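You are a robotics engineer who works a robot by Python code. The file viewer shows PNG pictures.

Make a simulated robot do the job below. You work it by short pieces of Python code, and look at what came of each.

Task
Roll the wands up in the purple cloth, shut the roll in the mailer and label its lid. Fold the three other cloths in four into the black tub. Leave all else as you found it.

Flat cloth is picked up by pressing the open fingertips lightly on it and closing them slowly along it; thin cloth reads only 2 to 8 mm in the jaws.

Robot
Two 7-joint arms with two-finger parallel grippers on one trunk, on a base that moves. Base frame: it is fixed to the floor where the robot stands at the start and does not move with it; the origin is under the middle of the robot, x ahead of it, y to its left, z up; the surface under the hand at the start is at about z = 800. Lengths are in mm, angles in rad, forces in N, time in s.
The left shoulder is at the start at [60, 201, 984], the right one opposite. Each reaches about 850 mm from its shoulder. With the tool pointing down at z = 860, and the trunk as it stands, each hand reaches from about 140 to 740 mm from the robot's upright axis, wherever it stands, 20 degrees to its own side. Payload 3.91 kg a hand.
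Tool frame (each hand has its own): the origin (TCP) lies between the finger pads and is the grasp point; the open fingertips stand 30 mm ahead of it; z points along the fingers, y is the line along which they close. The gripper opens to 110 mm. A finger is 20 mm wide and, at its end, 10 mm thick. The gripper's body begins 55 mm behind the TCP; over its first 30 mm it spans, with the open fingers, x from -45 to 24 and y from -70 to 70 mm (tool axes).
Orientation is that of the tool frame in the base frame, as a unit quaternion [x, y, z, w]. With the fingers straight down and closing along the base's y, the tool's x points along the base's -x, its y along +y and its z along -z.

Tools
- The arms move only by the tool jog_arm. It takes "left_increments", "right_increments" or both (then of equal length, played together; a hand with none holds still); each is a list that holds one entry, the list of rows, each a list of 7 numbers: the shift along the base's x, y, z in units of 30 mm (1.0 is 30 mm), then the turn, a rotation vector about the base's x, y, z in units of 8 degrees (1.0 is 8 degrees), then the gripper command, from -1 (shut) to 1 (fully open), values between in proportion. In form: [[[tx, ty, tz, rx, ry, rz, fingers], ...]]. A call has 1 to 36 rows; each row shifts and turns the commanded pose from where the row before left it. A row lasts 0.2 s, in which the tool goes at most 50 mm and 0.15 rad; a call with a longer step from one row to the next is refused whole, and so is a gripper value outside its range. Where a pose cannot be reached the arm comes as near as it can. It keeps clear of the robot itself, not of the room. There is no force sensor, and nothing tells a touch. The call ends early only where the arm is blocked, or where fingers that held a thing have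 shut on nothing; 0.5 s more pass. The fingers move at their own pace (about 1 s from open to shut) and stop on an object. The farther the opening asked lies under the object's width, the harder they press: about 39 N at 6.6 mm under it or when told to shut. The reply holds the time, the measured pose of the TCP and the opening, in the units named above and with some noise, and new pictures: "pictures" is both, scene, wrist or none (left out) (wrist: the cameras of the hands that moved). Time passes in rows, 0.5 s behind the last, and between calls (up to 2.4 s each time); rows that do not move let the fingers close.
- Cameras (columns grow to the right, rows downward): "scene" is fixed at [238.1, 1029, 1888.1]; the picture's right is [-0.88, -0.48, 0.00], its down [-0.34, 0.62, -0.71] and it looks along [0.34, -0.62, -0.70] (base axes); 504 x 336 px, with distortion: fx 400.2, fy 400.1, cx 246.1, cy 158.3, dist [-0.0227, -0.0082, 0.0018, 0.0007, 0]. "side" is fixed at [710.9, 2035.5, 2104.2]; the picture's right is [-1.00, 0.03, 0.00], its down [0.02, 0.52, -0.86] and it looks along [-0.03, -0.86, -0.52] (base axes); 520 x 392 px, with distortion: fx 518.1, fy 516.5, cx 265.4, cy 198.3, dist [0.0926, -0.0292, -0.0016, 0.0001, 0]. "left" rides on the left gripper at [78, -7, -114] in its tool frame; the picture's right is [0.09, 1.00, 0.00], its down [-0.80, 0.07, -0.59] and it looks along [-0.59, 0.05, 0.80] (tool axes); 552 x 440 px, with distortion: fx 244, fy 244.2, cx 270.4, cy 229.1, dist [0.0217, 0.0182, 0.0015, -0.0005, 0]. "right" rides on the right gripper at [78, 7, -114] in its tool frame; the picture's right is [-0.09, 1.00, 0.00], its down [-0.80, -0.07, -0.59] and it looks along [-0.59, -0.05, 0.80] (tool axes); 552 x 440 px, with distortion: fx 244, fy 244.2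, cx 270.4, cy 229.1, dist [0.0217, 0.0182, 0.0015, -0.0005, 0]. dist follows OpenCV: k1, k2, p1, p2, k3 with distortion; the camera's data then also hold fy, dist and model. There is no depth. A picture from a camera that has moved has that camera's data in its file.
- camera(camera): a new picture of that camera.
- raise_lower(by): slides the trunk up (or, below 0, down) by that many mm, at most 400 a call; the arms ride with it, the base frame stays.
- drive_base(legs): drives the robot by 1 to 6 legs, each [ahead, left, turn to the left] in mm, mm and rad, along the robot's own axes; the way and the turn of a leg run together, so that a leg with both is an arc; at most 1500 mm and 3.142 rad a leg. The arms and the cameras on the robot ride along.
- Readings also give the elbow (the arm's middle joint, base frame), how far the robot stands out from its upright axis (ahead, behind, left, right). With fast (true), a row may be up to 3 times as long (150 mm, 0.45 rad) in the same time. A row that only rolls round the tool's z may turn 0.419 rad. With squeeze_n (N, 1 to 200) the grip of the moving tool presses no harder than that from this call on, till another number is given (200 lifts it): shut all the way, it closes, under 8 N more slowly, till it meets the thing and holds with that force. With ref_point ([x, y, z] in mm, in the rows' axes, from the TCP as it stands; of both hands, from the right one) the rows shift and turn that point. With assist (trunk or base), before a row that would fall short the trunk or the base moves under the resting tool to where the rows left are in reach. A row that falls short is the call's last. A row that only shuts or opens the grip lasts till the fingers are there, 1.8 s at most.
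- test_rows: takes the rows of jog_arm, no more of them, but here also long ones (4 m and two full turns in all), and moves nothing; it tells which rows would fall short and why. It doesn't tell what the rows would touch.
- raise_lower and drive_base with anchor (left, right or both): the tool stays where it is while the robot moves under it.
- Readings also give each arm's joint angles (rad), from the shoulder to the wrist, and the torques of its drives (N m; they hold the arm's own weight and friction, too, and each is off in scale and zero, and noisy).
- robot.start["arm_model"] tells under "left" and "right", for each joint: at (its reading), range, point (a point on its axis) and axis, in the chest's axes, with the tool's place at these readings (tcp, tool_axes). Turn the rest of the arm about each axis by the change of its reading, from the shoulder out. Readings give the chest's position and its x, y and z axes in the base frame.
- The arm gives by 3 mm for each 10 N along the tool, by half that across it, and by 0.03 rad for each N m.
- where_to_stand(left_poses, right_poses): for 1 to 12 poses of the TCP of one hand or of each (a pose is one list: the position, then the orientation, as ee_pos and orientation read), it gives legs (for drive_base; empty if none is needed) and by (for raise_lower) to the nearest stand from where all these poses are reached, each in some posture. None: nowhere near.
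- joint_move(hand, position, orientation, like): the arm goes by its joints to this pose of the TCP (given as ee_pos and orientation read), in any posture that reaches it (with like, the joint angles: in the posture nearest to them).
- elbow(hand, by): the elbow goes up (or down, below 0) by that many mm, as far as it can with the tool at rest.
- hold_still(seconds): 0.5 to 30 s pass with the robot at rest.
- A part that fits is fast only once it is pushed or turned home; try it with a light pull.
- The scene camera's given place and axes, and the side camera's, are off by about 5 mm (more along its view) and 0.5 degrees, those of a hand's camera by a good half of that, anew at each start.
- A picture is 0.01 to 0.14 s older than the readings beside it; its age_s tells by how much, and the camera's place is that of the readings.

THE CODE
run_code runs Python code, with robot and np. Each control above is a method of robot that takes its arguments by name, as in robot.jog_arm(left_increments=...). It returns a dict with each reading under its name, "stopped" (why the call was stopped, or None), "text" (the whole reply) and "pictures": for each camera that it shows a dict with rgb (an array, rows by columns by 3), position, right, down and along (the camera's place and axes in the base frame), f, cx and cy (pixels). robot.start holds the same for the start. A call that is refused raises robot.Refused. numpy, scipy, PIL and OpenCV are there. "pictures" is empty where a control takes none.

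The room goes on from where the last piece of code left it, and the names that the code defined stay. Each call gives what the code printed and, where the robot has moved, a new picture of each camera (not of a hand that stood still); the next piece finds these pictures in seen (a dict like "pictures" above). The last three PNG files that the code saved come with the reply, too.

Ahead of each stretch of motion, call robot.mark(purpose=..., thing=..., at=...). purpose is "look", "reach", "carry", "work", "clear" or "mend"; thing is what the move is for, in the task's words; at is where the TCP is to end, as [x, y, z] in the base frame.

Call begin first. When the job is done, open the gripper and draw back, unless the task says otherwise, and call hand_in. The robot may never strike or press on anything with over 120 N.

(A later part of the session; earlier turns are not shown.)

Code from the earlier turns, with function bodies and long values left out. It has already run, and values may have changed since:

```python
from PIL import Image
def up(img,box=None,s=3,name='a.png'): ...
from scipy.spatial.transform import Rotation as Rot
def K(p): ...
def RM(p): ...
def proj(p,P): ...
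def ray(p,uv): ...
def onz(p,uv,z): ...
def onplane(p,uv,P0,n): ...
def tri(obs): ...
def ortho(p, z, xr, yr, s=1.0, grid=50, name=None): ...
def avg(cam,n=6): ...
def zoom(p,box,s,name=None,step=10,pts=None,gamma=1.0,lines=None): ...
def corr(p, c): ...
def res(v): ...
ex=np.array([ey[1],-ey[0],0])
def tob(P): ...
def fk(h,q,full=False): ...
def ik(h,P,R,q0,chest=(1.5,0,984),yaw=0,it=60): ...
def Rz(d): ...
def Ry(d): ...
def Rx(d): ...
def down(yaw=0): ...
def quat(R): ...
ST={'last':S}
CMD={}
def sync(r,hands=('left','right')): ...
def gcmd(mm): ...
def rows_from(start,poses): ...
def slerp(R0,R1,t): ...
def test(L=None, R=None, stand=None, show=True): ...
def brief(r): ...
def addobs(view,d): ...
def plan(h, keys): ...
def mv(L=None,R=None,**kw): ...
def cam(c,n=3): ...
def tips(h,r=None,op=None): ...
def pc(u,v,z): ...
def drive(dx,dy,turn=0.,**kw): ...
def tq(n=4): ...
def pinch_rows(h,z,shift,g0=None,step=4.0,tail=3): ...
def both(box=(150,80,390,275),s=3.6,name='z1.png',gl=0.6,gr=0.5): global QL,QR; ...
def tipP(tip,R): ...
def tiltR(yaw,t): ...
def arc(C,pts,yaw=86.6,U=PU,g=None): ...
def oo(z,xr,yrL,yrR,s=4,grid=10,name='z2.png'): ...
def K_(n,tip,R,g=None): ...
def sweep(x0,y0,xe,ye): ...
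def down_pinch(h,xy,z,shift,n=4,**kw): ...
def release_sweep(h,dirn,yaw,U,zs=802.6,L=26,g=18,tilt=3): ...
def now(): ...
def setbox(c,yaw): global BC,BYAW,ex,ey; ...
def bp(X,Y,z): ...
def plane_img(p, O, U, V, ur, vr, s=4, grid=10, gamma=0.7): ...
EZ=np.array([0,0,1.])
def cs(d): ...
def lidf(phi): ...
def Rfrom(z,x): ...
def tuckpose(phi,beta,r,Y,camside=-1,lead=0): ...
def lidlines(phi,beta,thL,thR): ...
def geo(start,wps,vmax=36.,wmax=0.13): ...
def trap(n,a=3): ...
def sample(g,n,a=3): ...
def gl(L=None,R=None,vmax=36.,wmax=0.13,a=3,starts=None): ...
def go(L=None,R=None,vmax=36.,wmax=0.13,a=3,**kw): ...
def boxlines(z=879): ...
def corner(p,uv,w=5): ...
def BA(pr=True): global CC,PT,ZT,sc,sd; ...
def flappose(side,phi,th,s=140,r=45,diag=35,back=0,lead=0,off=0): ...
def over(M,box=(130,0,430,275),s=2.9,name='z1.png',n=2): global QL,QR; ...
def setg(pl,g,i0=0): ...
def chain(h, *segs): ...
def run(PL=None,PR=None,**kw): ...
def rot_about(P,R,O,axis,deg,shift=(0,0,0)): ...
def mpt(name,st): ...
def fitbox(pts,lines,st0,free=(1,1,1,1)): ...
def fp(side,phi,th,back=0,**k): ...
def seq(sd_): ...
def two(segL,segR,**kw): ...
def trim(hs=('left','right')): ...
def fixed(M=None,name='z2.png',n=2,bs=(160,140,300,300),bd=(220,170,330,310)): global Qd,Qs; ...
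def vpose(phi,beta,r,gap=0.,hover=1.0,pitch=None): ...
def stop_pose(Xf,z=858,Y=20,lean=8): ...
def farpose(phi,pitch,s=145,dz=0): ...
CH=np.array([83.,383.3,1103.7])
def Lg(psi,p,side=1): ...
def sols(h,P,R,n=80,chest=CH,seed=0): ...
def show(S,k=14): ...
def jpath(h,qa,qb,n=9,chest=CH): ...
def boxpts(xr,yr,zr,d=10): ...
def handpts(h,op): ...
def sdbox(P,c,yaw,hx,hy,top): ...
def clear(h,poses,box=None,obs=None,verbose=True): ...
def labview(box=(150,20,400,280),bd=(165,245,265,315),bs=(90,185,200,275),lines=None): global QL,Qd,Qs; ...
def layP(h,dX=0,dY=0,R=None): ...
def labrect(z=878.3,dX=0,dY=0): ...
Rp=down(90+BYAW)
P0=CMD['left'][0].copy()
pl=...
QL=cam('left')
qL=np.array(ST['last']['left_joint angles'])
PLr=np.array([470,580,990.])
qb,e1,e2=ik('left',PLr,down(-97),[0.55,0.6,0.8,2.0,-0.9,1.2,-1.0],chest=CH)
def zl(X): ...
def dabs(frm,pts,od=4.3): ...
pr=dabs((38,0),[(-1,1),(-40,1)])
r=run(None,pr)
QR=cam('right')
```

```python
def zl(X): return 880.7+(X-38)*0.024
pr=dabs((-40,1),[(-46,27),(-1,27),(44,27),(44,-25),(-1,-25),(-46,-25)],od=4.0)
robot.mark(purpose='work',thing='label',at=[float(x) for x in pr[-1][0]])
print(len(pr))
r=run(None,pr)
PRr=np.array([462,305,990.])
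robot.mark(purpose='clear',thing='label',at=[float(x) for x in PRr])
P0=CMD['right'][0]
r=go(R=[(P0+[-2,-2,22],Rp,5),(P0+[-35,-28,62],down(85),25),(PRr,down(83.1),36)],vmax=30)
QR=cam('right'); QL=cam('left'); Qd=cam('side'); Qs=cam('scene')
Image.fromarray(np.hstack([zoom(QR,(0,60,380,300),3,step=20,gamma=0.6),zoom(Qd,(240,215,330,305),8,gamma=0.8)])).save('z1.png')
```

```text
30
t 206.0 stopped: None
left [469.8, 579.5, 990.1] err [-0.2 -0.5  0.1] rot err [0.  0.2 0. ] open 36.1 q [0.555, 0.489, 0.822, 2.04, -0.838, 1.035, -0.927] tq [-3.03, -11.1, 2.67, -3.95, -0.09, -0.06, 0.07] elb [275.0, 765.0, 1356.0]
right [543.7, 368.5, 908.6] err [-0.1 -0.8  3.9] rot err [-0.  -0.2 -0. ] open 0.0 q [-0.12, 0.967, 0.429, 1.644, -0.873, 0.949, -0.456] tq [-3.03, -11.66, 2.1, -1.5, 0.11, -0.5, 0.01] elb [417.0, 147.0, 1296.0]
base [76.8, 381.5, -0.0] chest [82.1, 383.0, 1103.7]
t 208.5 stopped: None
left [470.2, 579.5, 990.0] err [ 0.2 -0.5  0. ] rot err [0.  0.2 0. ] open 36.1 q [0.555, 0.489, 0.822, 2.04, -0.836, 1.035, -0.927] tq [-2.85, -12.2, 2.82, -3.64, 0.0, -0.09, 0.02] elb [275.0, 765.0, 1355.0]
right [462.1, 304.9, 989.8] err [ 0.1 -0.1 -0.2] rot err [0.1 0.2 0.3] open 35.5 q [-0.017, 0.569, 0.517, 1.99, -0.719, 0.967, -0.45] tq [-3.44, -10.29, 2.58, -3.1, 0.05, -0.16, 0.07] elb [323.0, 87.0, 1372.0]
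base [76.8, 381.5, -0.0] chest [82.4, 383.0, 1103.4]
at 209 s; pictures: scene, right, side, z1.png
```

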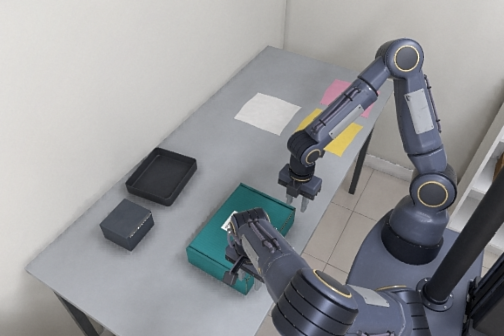

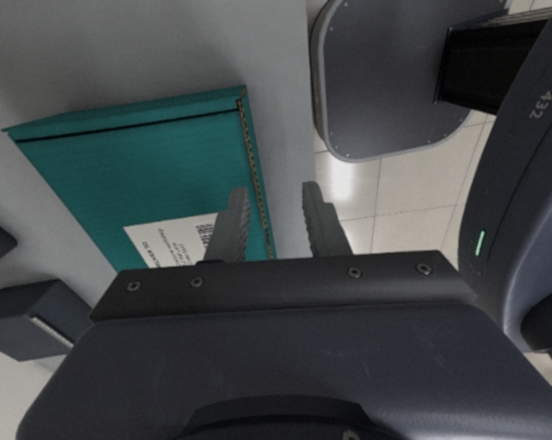

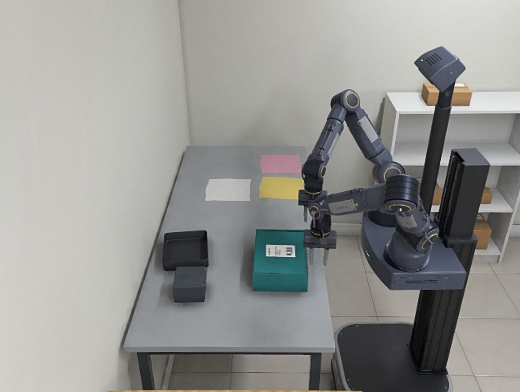

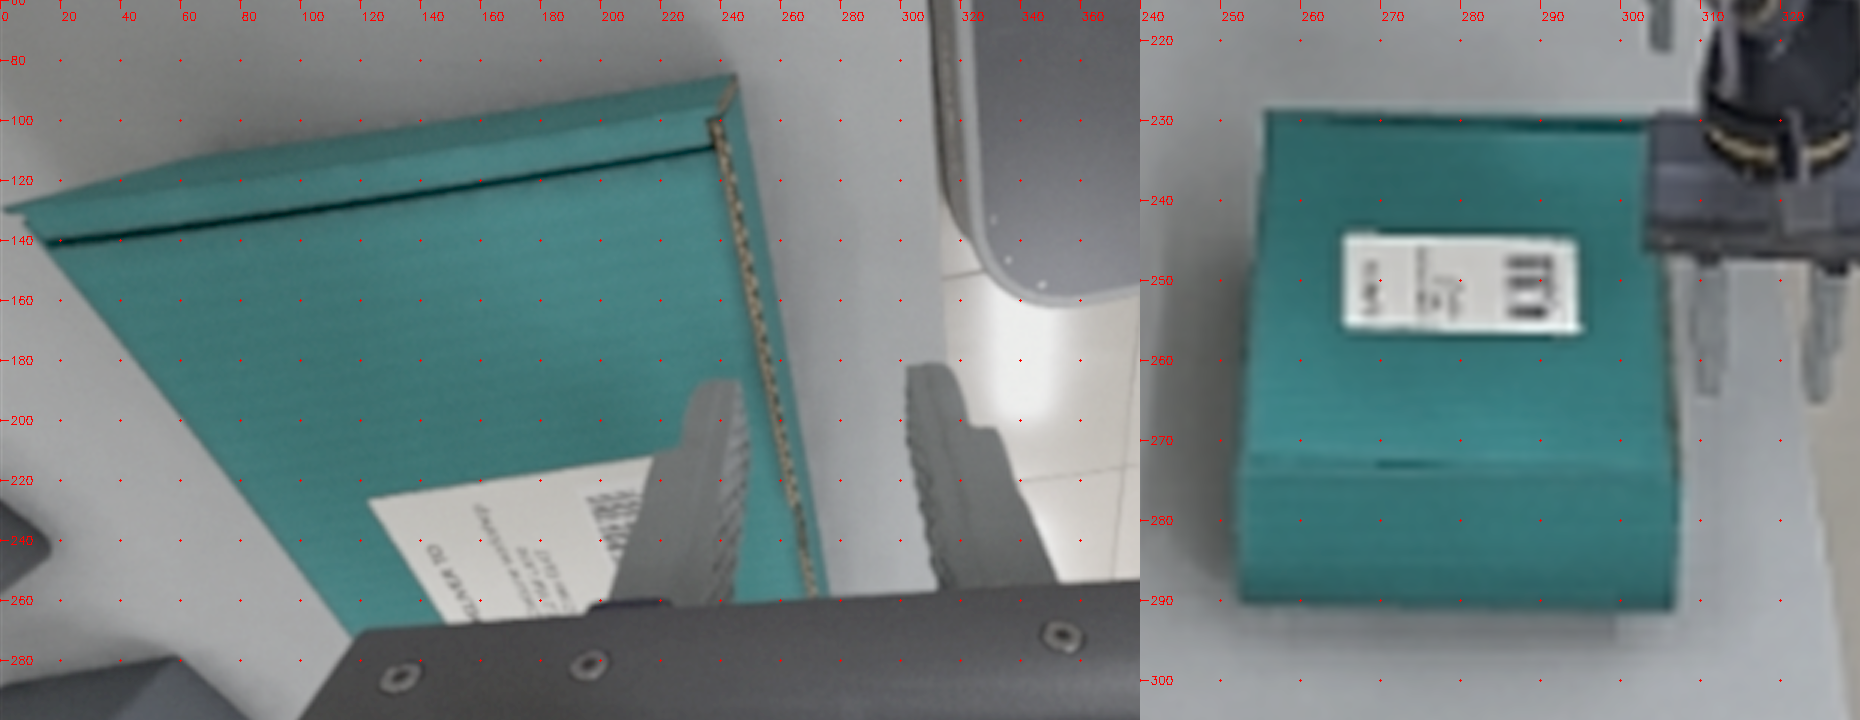

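```python
Qd=cam('side',5); Qs=cam('scene',5)
a=ortho(Qs,845,(850,1110),(170,430),s=3,grid=20); b=ortho(Qd,845,(850,1110),(170,430),s=3,grid=20)
g=lambda im:(255*(im/255.)**0.55).astype(np.uint8)
Image.fromarray(np.hstack([g(a),g(b)])).save('z1.png')
a=ortho(Qs,803,(850,1110),(170,430),s=3,grid=20); b=ortho(Qd,803,(850,1110),(170,430),s=3,grid=20)
Image.fromarray(np.hstack([g(a),g(b)])).save('z2.png')
a=ortho(Qd,935,(-150,350),(50,750),s=1.2,grid=50); b=ortho(Qs,935,(-150,350),(50,750),s=1.2,grid=50)
Image.fromarray(np.hstack([g(a),g(b)])).save('z3.png')
```

```text
at 209 s; pictures: z1.png, z2.png, z3.png
```

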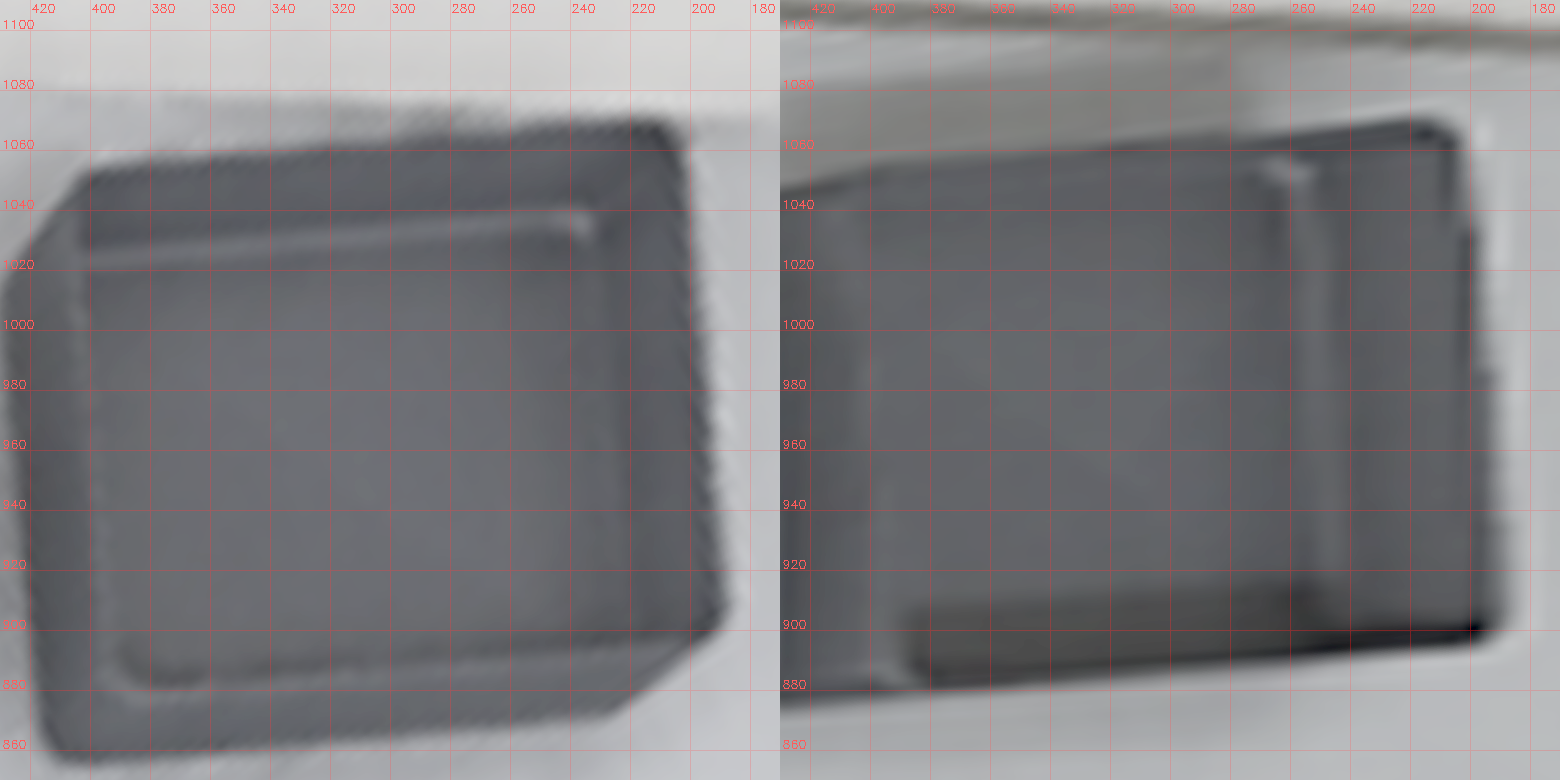

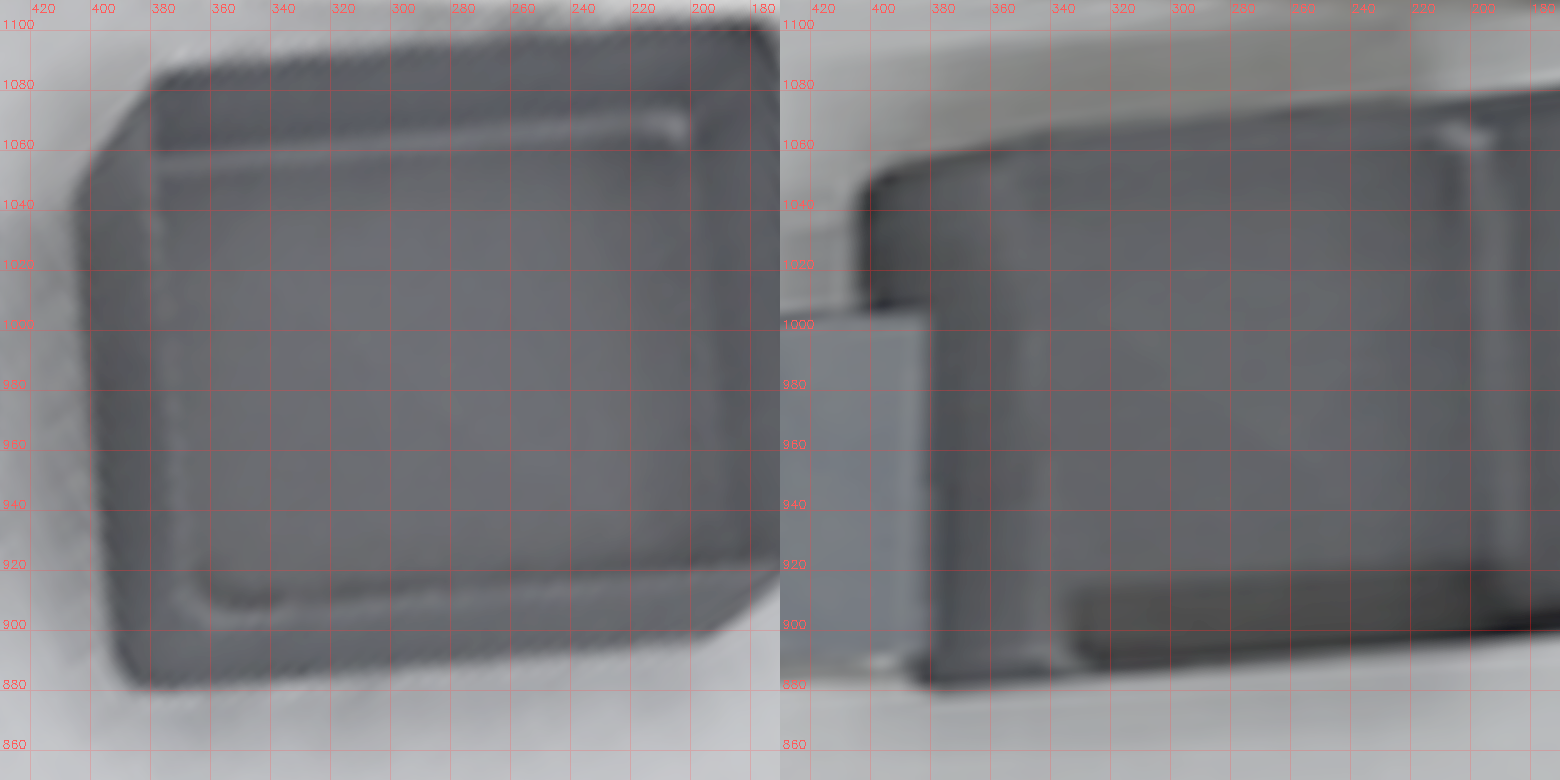

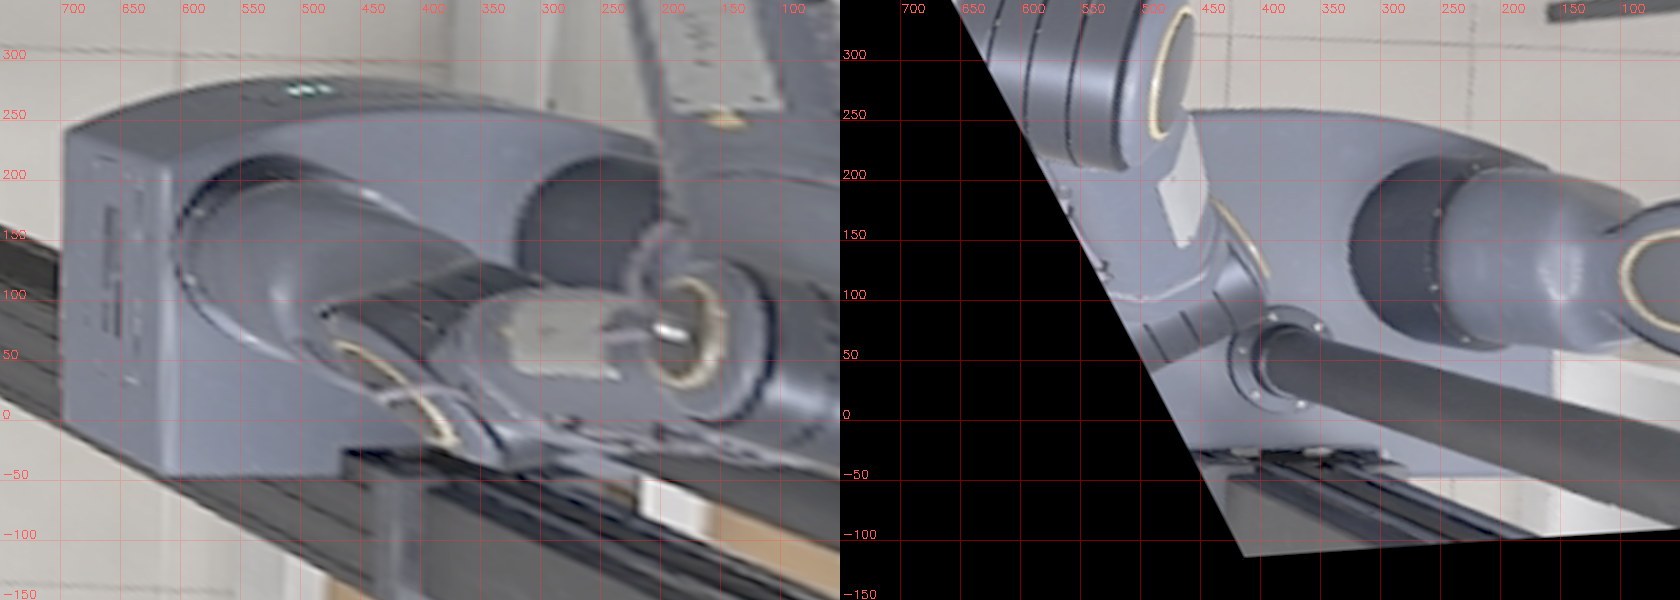

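```python
def cframe(c):
    NL,FL,FR,NR=[np.array(p[:2],float) for p in c]
    C=(NL+FL+FR+NR)/4; u=(FL+FR-NL-NR); v=(NL+FL-NR-FR)
    yaw=(np.degrees(np.arctan2(u[1],u[0]))+np.degrees(np.arctan2(v[1],v[0]))-90)/2
    return np.r_[C,0],yaw,Rz(yaw)@np.array([1.,0,0]),Rz(yaw)@np.array([0,1.,0])
CY=[(444.8,-123.8),(663.1,-150.6),(638.2,-367.1),(419.7,-339.3)]
CP=[(419.4,-404.8),(639.9,-405.9),(640.9,-624.1),(420.2,-623.5)]
CW=[(704.8,-123.9),(924.2,-132.3),(917.4,-349.9),(698.4,-341.5)]
def RH(h,yaw,t=0):   # closing along the cloth's u axis, camera outward; t>0: the hand leans to +u
    return Rz(yaw)@Ry(t)@down(-90 if h=='left' else 90)
def pose2(C,yaw,u,z,t,s=70):
    U=Rz(yaw)@np.array([1.,0,0]); V=Rz(yaw)@np.array([0,1.,0]); o={}
    for h,sg in(('left',1),('right',-1)):
        R=RH(h,yaw,t); o[h]=(tipP(C+U*u+V*s*sg+EZ*z,R),R)
    return o
C,yw,U,V=cframe(CY); print(C,yw)
base=np.array([76.8,381.5,0])
for st,s in(((170,-245),70),((170,-245),62)):
    off=np.array([st[0],st[1],0])-base
    ks=[pose2(C,yw,u,z,t,s) for u,z,t in[(0,880,0),(0,800,0),(0,915,0),(60,890,20),(120,810,40)]]
    test(L=[k['left'] for k in ks],R=[k['right'] for k in ks],stand=off)
TC=np.array([975.,297,0]); TY=4.6; TU=Rz(TY)@np.array([1.,0,0]); TV=Rz(TY)@np.array([0,1.,0])
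def tubpose(v,z,t,u=0):   # closing along the tub's long axis; t>0: the hand leans to -v
    R=Rz(TY)@Rx(t)@down(0); return (tipP(TC+TU*u+TV*v+EZ*z,R),R)
print(tubpose(0,900,30)[1][:,2])
for st in((330,-20),(310,-20)):
    off=np.array([st[0],st[1],0])-base
    test(L=[(np.array([640,-20,990.])+[st[0]-170,0,0],down(0))]+[tubpose(*a) for a in[(50,970,10),(50,905,15),(0,875,28),(-52,812,35)]],stand=off)
```

```text
[ 541.45 -245.2     0.  ] -6.863548289274888
every row is in reach
every row is in reach
[-0.04009946  0.49838944 -0.8660254 ]
every row is in reach
every row is in reach
at 209 s; pictures: scene, side
```

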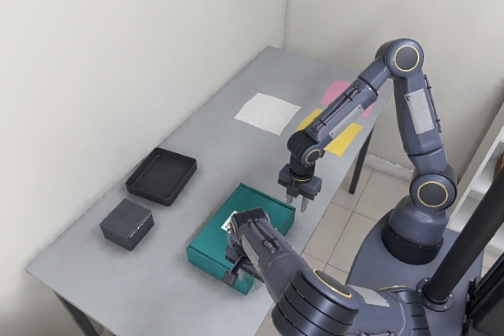

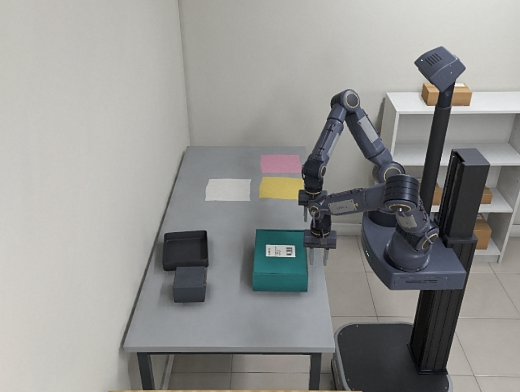

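```python
robot.mark(purpose='reach',thing='yellow cloth',at=[563.,-40.,990.])
r=drive(170-76.8,-238-381.5)
QL=cam('left'); QR=cam('right')
def cl(c,z=801.3): return [[p[0],p[1],z] for p in list(c)+[c[0]]]
Image.fromarray(np.hstack([zoom(QL,(0,0,552,330),1.7,step=50,gamma=0.7,lines=[cl(CY),cl(CW),cl(CP)]),zoom(QR,(0,0,552,330),1.7,step=50,gamma=0.6,lines=[cl(CY),cl(CW),cl(CP)])])).save('z1.png')
```

```text
t 212.1 stopped: None
left [564.0, -33.6, 990.3] err [0. 0. 0.] rot err [0. 0. 0.] open 36.1 q [0.557, 0.487, 0.822, 2.04, -0.836, 1.035, -0.929] tq [-2.69, -11.38, 2.97, -3.99, 0.03, -0.06, -0.06] elb [368.0, 151.0, 1356.0]
right [556.9, -308.5, 989.8] err [0. 0. 0.] rot err [0. 0. 0.] open 35.5 q [-0.017, 0.569, 0.517, 1.99, -0.719, 0.967, -0.45] tq [-3.22, -10.26, 2.48, -3.64, 0.05, -0.02, 0.04] elb [418.0, -528.0, 1372.0]
base [176.4, -229.5, 0.001] chest [177.1, -231.5, 1103.4]
at 212 s; pictures: scene, right, left, side, z1.png
```

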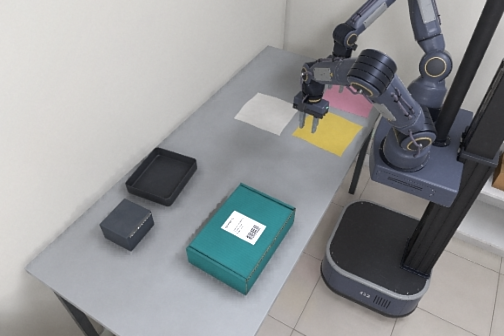

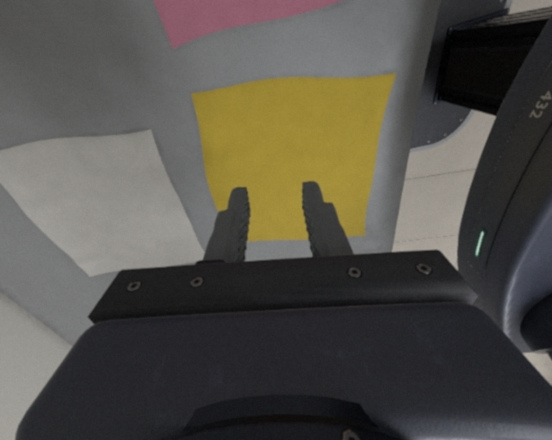

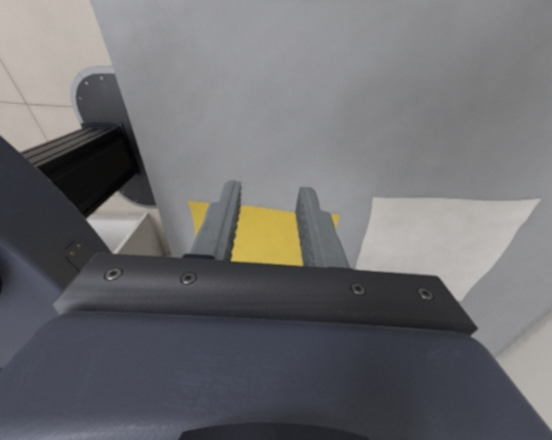

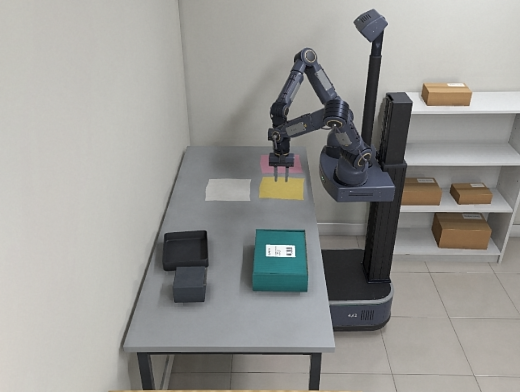

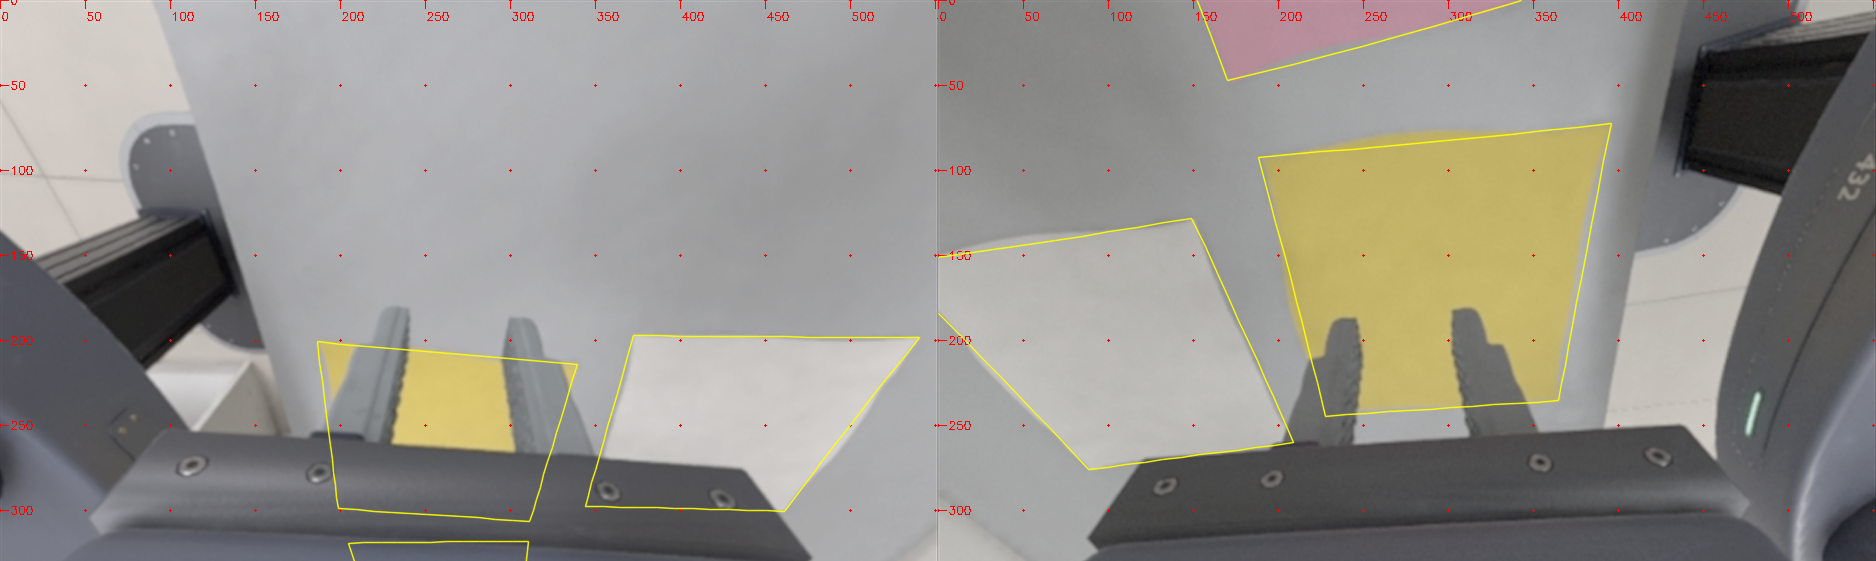

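```python
a=plane_img(QR,C+EZ*801.3,-V,U,(-135,135),(-135,135),s=3.6,grid=10)
Image.fromarray(a).save('z1.png')
```

```text
at 212 s; pictures: z1.png
```

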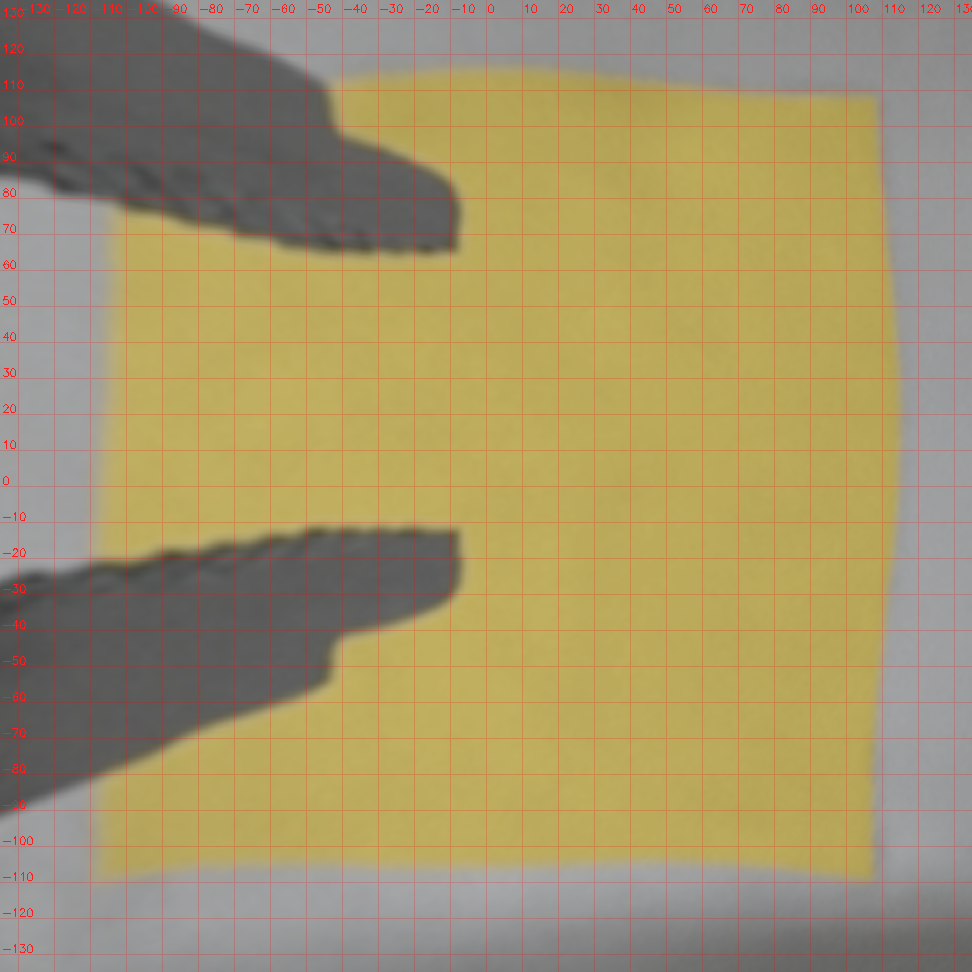

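```python
def pinch_in(h,P,R,g0,zc=829.5,hover=35,step=4.,vmax=30,via=None):
    # flowing way in to a light press at P (TCP x,y), then a slow close
    P=np.array([P[0],P[1],zc]); w=(via or [])+[(P+[0,0,hover],R,g0),(P+[0,0,5],R,g0)]
    return w,[(P+[0,0,1.5],R,g0),(P,R,g0)]+[(P+[0,0,1e-3*(i%2)],R,g) for i,g in enumerate(list(np.arange(g0-step,1.5,-step))+[0]*3)]
C1=C+U*2; S1=64
k=pose2(C1,yw,0,800,0,S1)
wl,tl=pinch_in('left',k['left'][0],k['left'][1],36); wr,tr=pinch_in('right',k['right'][0],k['right'][1],36)
pl,pr=gl(L=wl,R=wr,vmax=32)
robot.mark(purpose='reach',thing='yellow cloth',at=[float(x) for x in tl[-1][0]])
r=run(pl+tl,pr+tr,squeeze_n=25)
def cview(bs=(270,80,390,180),bd=(235,130,335,215),box=(40,0,510,280),lines=None,s=1.95):
    global QL,QR,Qd,Qs
    QL=cam('left',2); QR=cam('right',2); Qd=cam('side'); Qs=cam('scene')
    Image.fromarray(np.hstack([zoom(QL,box,s,step=40,gamma=0.8,lines=lines),zoom(QR,box,s,step=40,gamma=0.6,lines=lines)])).save('z1.png')
    Image.fromarray(np.hstack([zoom(Qd,bd,680/(bd[3]-bd[1]),gamma=0.8,lines=lines),zoom(Qs,bs,680/(bs[3]-bs[1]),gamma=0.8,lines=lines)])).save('z2.png')
cview()
```

```text
t 218.9 stopped: None
left [550.9, -182.9, 831.6] err [-0.2 -1.   2.1] rot err [-0.2 -0.2 -0. ] open 1.8 q [0.049, 1.058, 0.497, 1.99, -1.326, 0.798, -0.204] tq [-3.37, -12.29, 2.15, -0.22, 0.01, 0.03, 0.01] elb [528.0, 41.0, 1255.0]
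right [535.8, -309.2, 831.6] err [ 0.  -0.2  2.1] rot err [ 0.3 -0.   0.2] open 1.8 q [-0.14, 0.932, 0.183, 2.082, -1.162, 0.527, -0.068] tq [-3.1, -10.77, 1.63, -0.18, 0.16, 0.03, 0.05] elb [505.0, -466.0, 1306.0]
base [176.3, -229.4, 0.001] chest [177.2, -232.1, 1103.4]
at 219 s; pictures: scene, right, left, side, z1.png, z2.png
```

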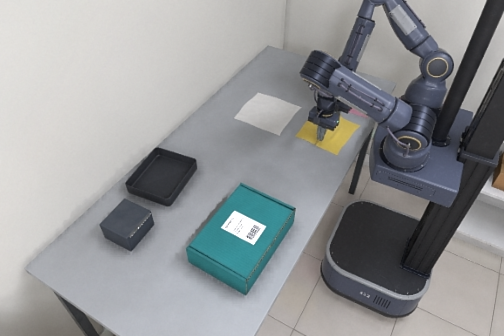

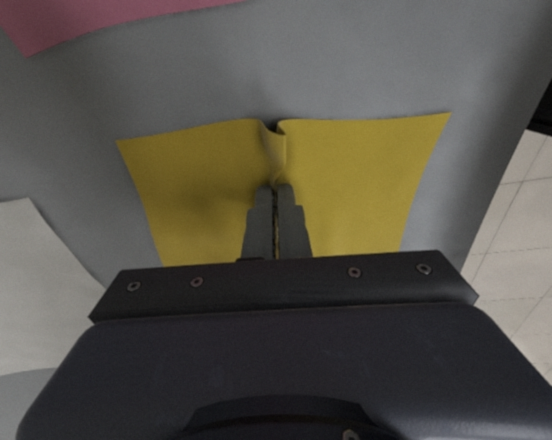

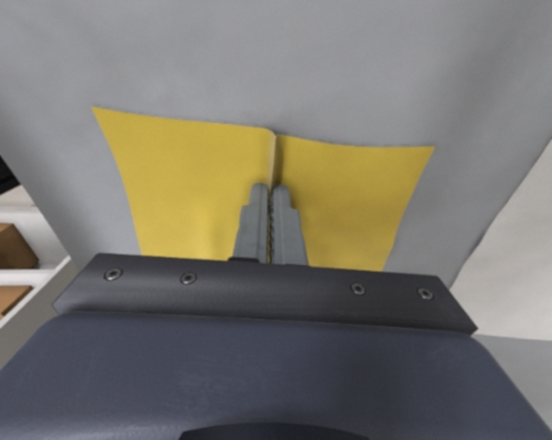

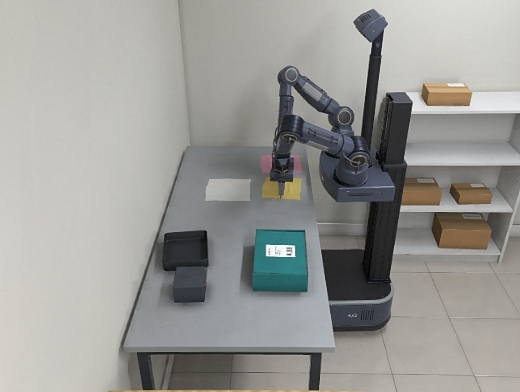

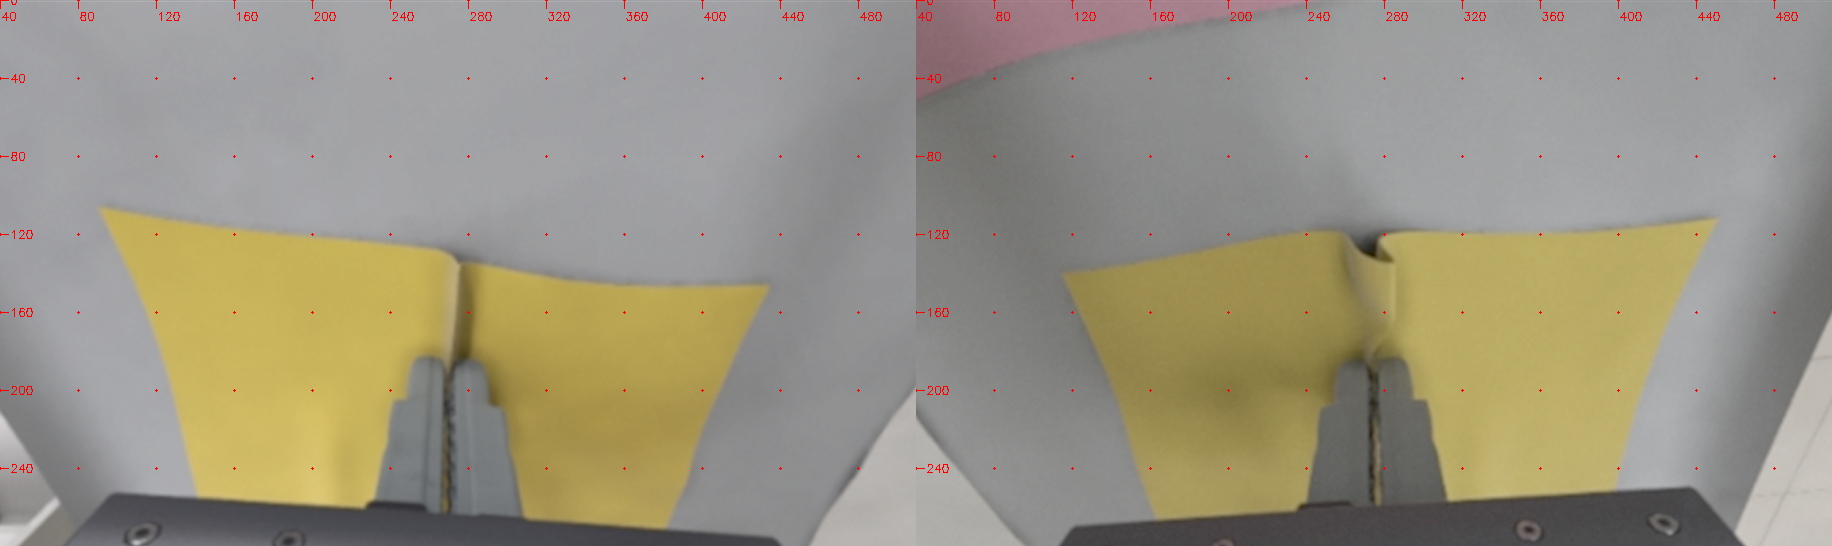

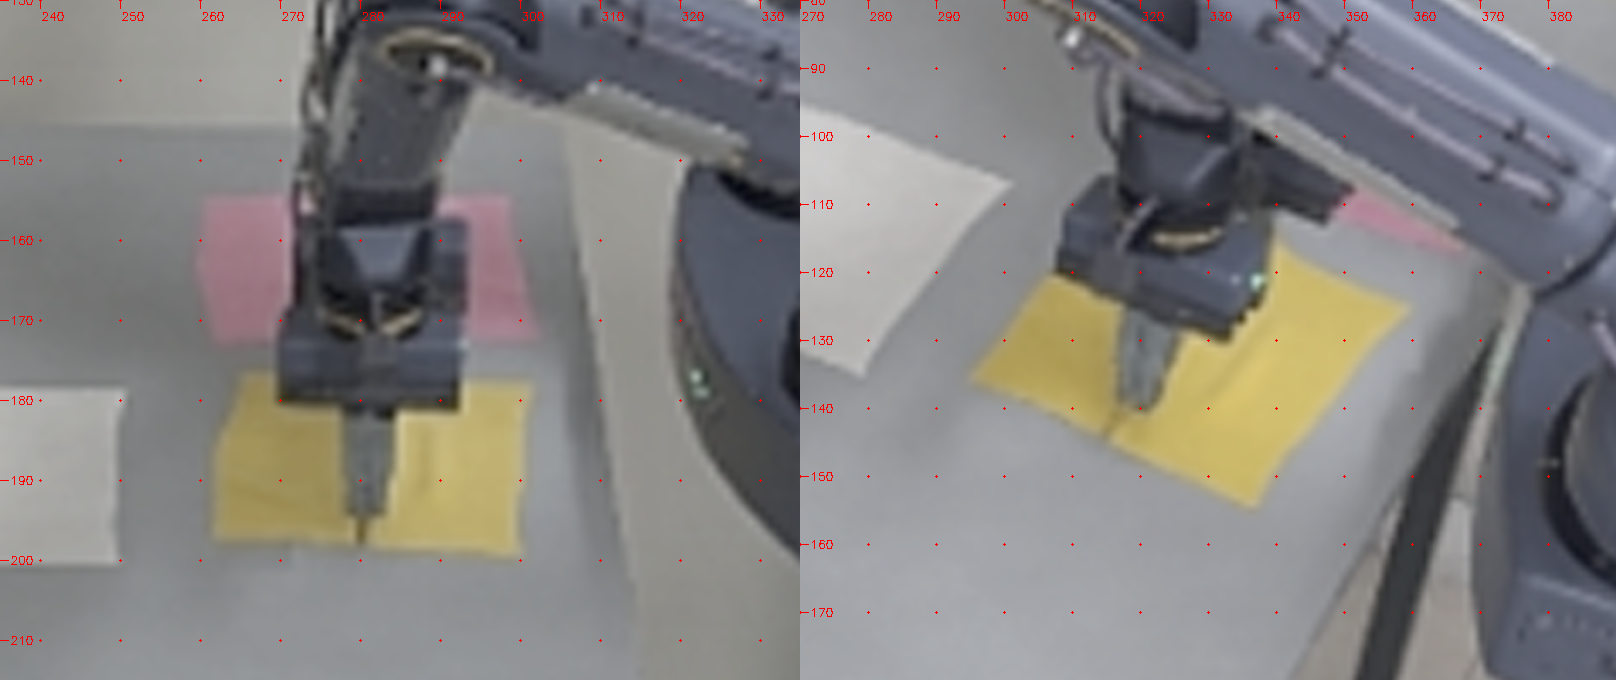

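```python
def two(keys,C,yaw,s,g=0,**kw):
    ks=[pose2(C,yaw,k[0],k[1],k[2],s) for k in keys]; G=[k[3] if len(k)>3 else g for k in keys]
    return gl(L=[k['left']+(gg,) for k,gg in zip(ks,G)],R=[k['right']+(gg,) for k,gg in zip(ks,G)],**kw)
pl,pr=two([(0,918,0)],C1,yw,S1,vmax=18)
robot.mark(purpose='work',thing='yellow cloth',at=[float(x) for x in pl[-1][0]])
r=run(pl,pr)
cview()
```

```text
t 221.4 stopped: None
left [550.9, -182.5, 947.9] err [-0.2 -0.6 -0.1] rot err [-0.  -0.2 -0. ] open 1.8 q [0.077, 0.785, 0.705, 2.0, -0.993, 0.998, -0.41] tq [-3.46, -13.61, 3.07, -2.73, -0.09, -0.02, 0.07] elb [472.0, 69.0, 1322.0]
right [535.8, -309.6, 948.4] err [ 0.  -0.6  0.4] rot err [0.2 0.1 0.2] open 1.8 q [-0.051, 0.625, 0.447, 2.093, -0.82, 0.827, -0.335] tq [-3.31, -10.76, 2.65, -2.4, 0.17, 0.03, 0.05] elb [433.0, -518.0, 1365.0]
base [176.3, -229.4, 0.001] chest [177.4, -232.2, 1103.7]
at 222 s; pictures: scene, right, left, side, z1.png, z2.png
```

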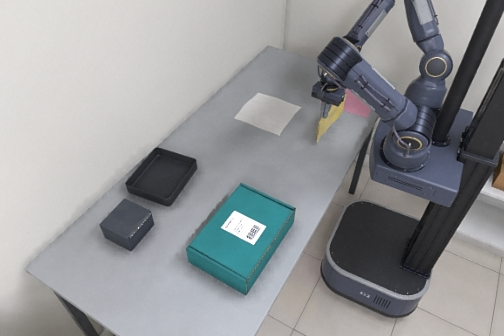

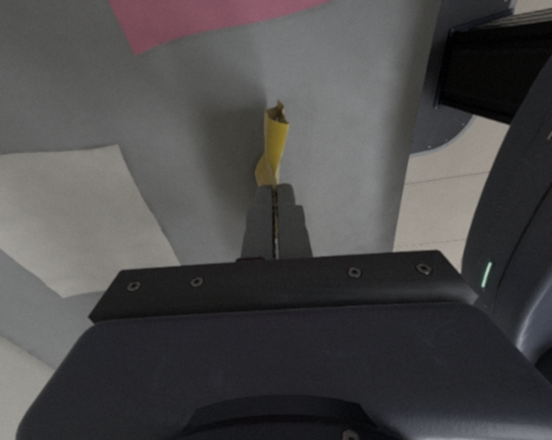

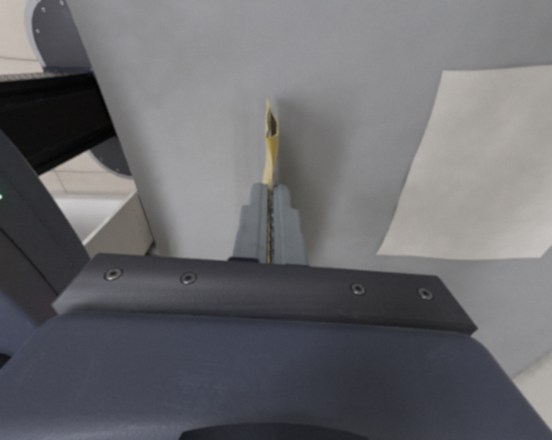

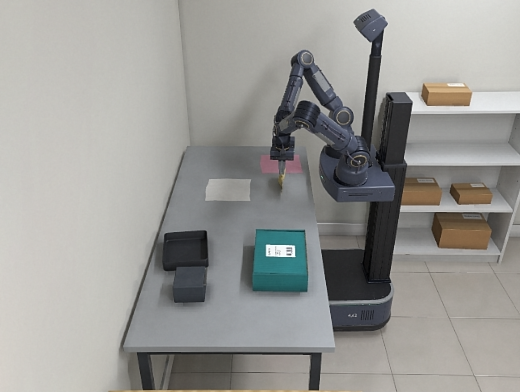

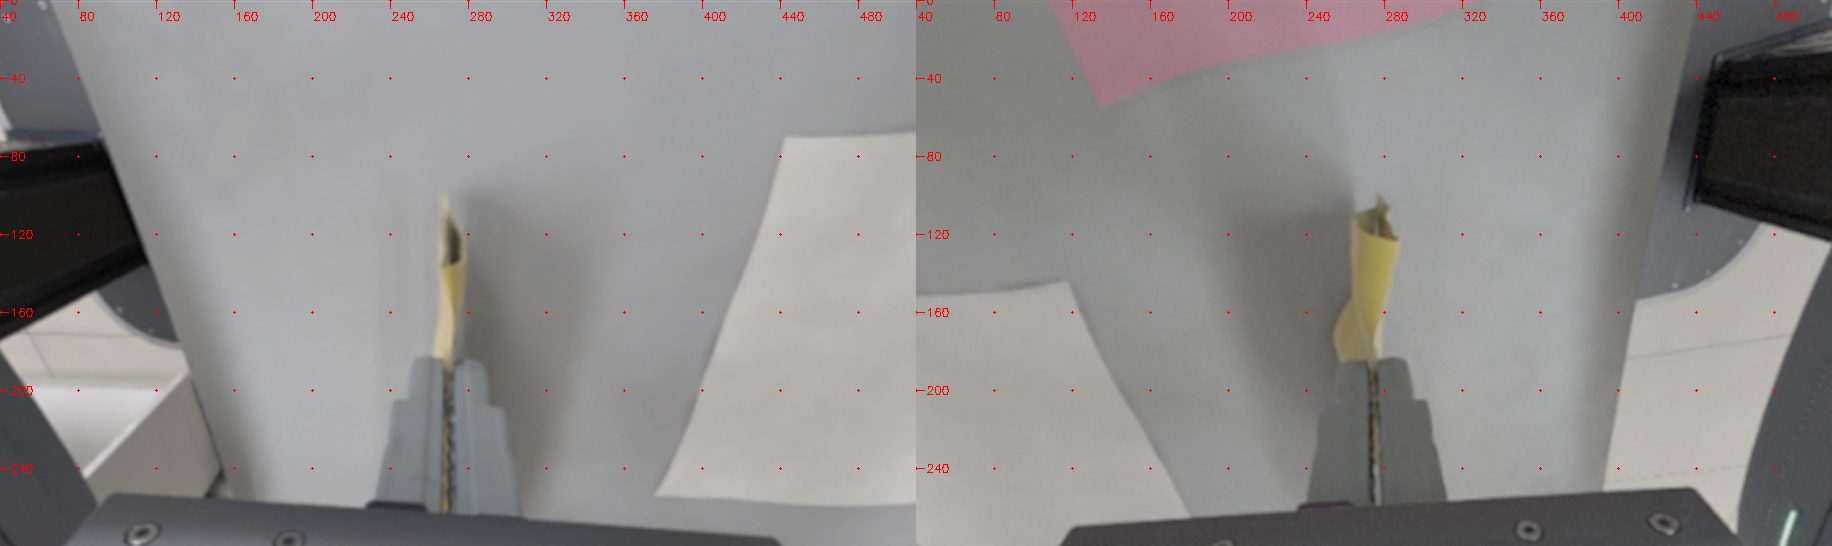

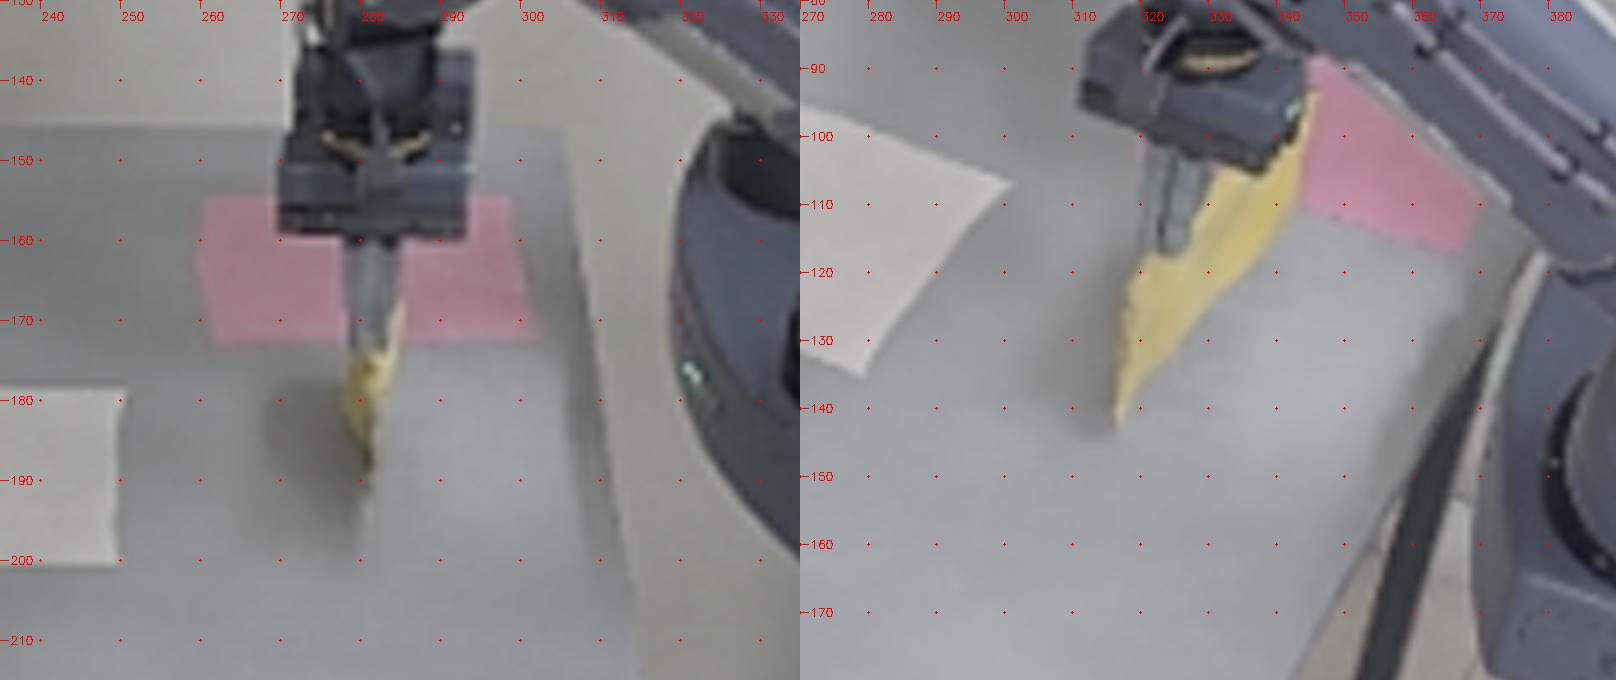

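```python
pl,pr=two([(14,899,8),(48,871,20),(90,835,33),(118,809.5,40)],C1,yw,S1,vmax=16,wmax=0.08)
print(len(pl))
robot.mark(purpose='work',thing='yellow cloth',at=[float(x) for x in pl[-1][0]])
r=run(pl,pr)
cview()
```

```text
15
t 226.1 stopped: None
left [688.3, -199.0, 832.1] err [ 0.9 -0.7 -0.4] rot err [-0.1 -0.1 -0.1] open 1.8 q [-0.063, 1.602, 0.585, 0.613, -0.73, 1.843, -1.124] tq [-5.59, -20.71, 2.45, -2.95, 0.16, 0.88, -0.01] elb [572.0, -53.0, 1100.0]
right [671.3, -326.1, 832.5] err [-0.8 -0.7  0. ] rot err [-0.1 -0.1 -0.1] open 1.8 q [0.099, 1.4, 0.421, 0.93, -0.513, 1.628, -0.998] tq [-5.69, -18.37, 3.1, -2.42, 0.41, 0.6, 0.05] elb [567.0, -482.9, 1146.0]
base [176.3, -229.4, 0.001] chest [178.6, -232.5, 1102.8]
at 226 s; pictures: scene, right, left, side, z1.png, z2.png
```

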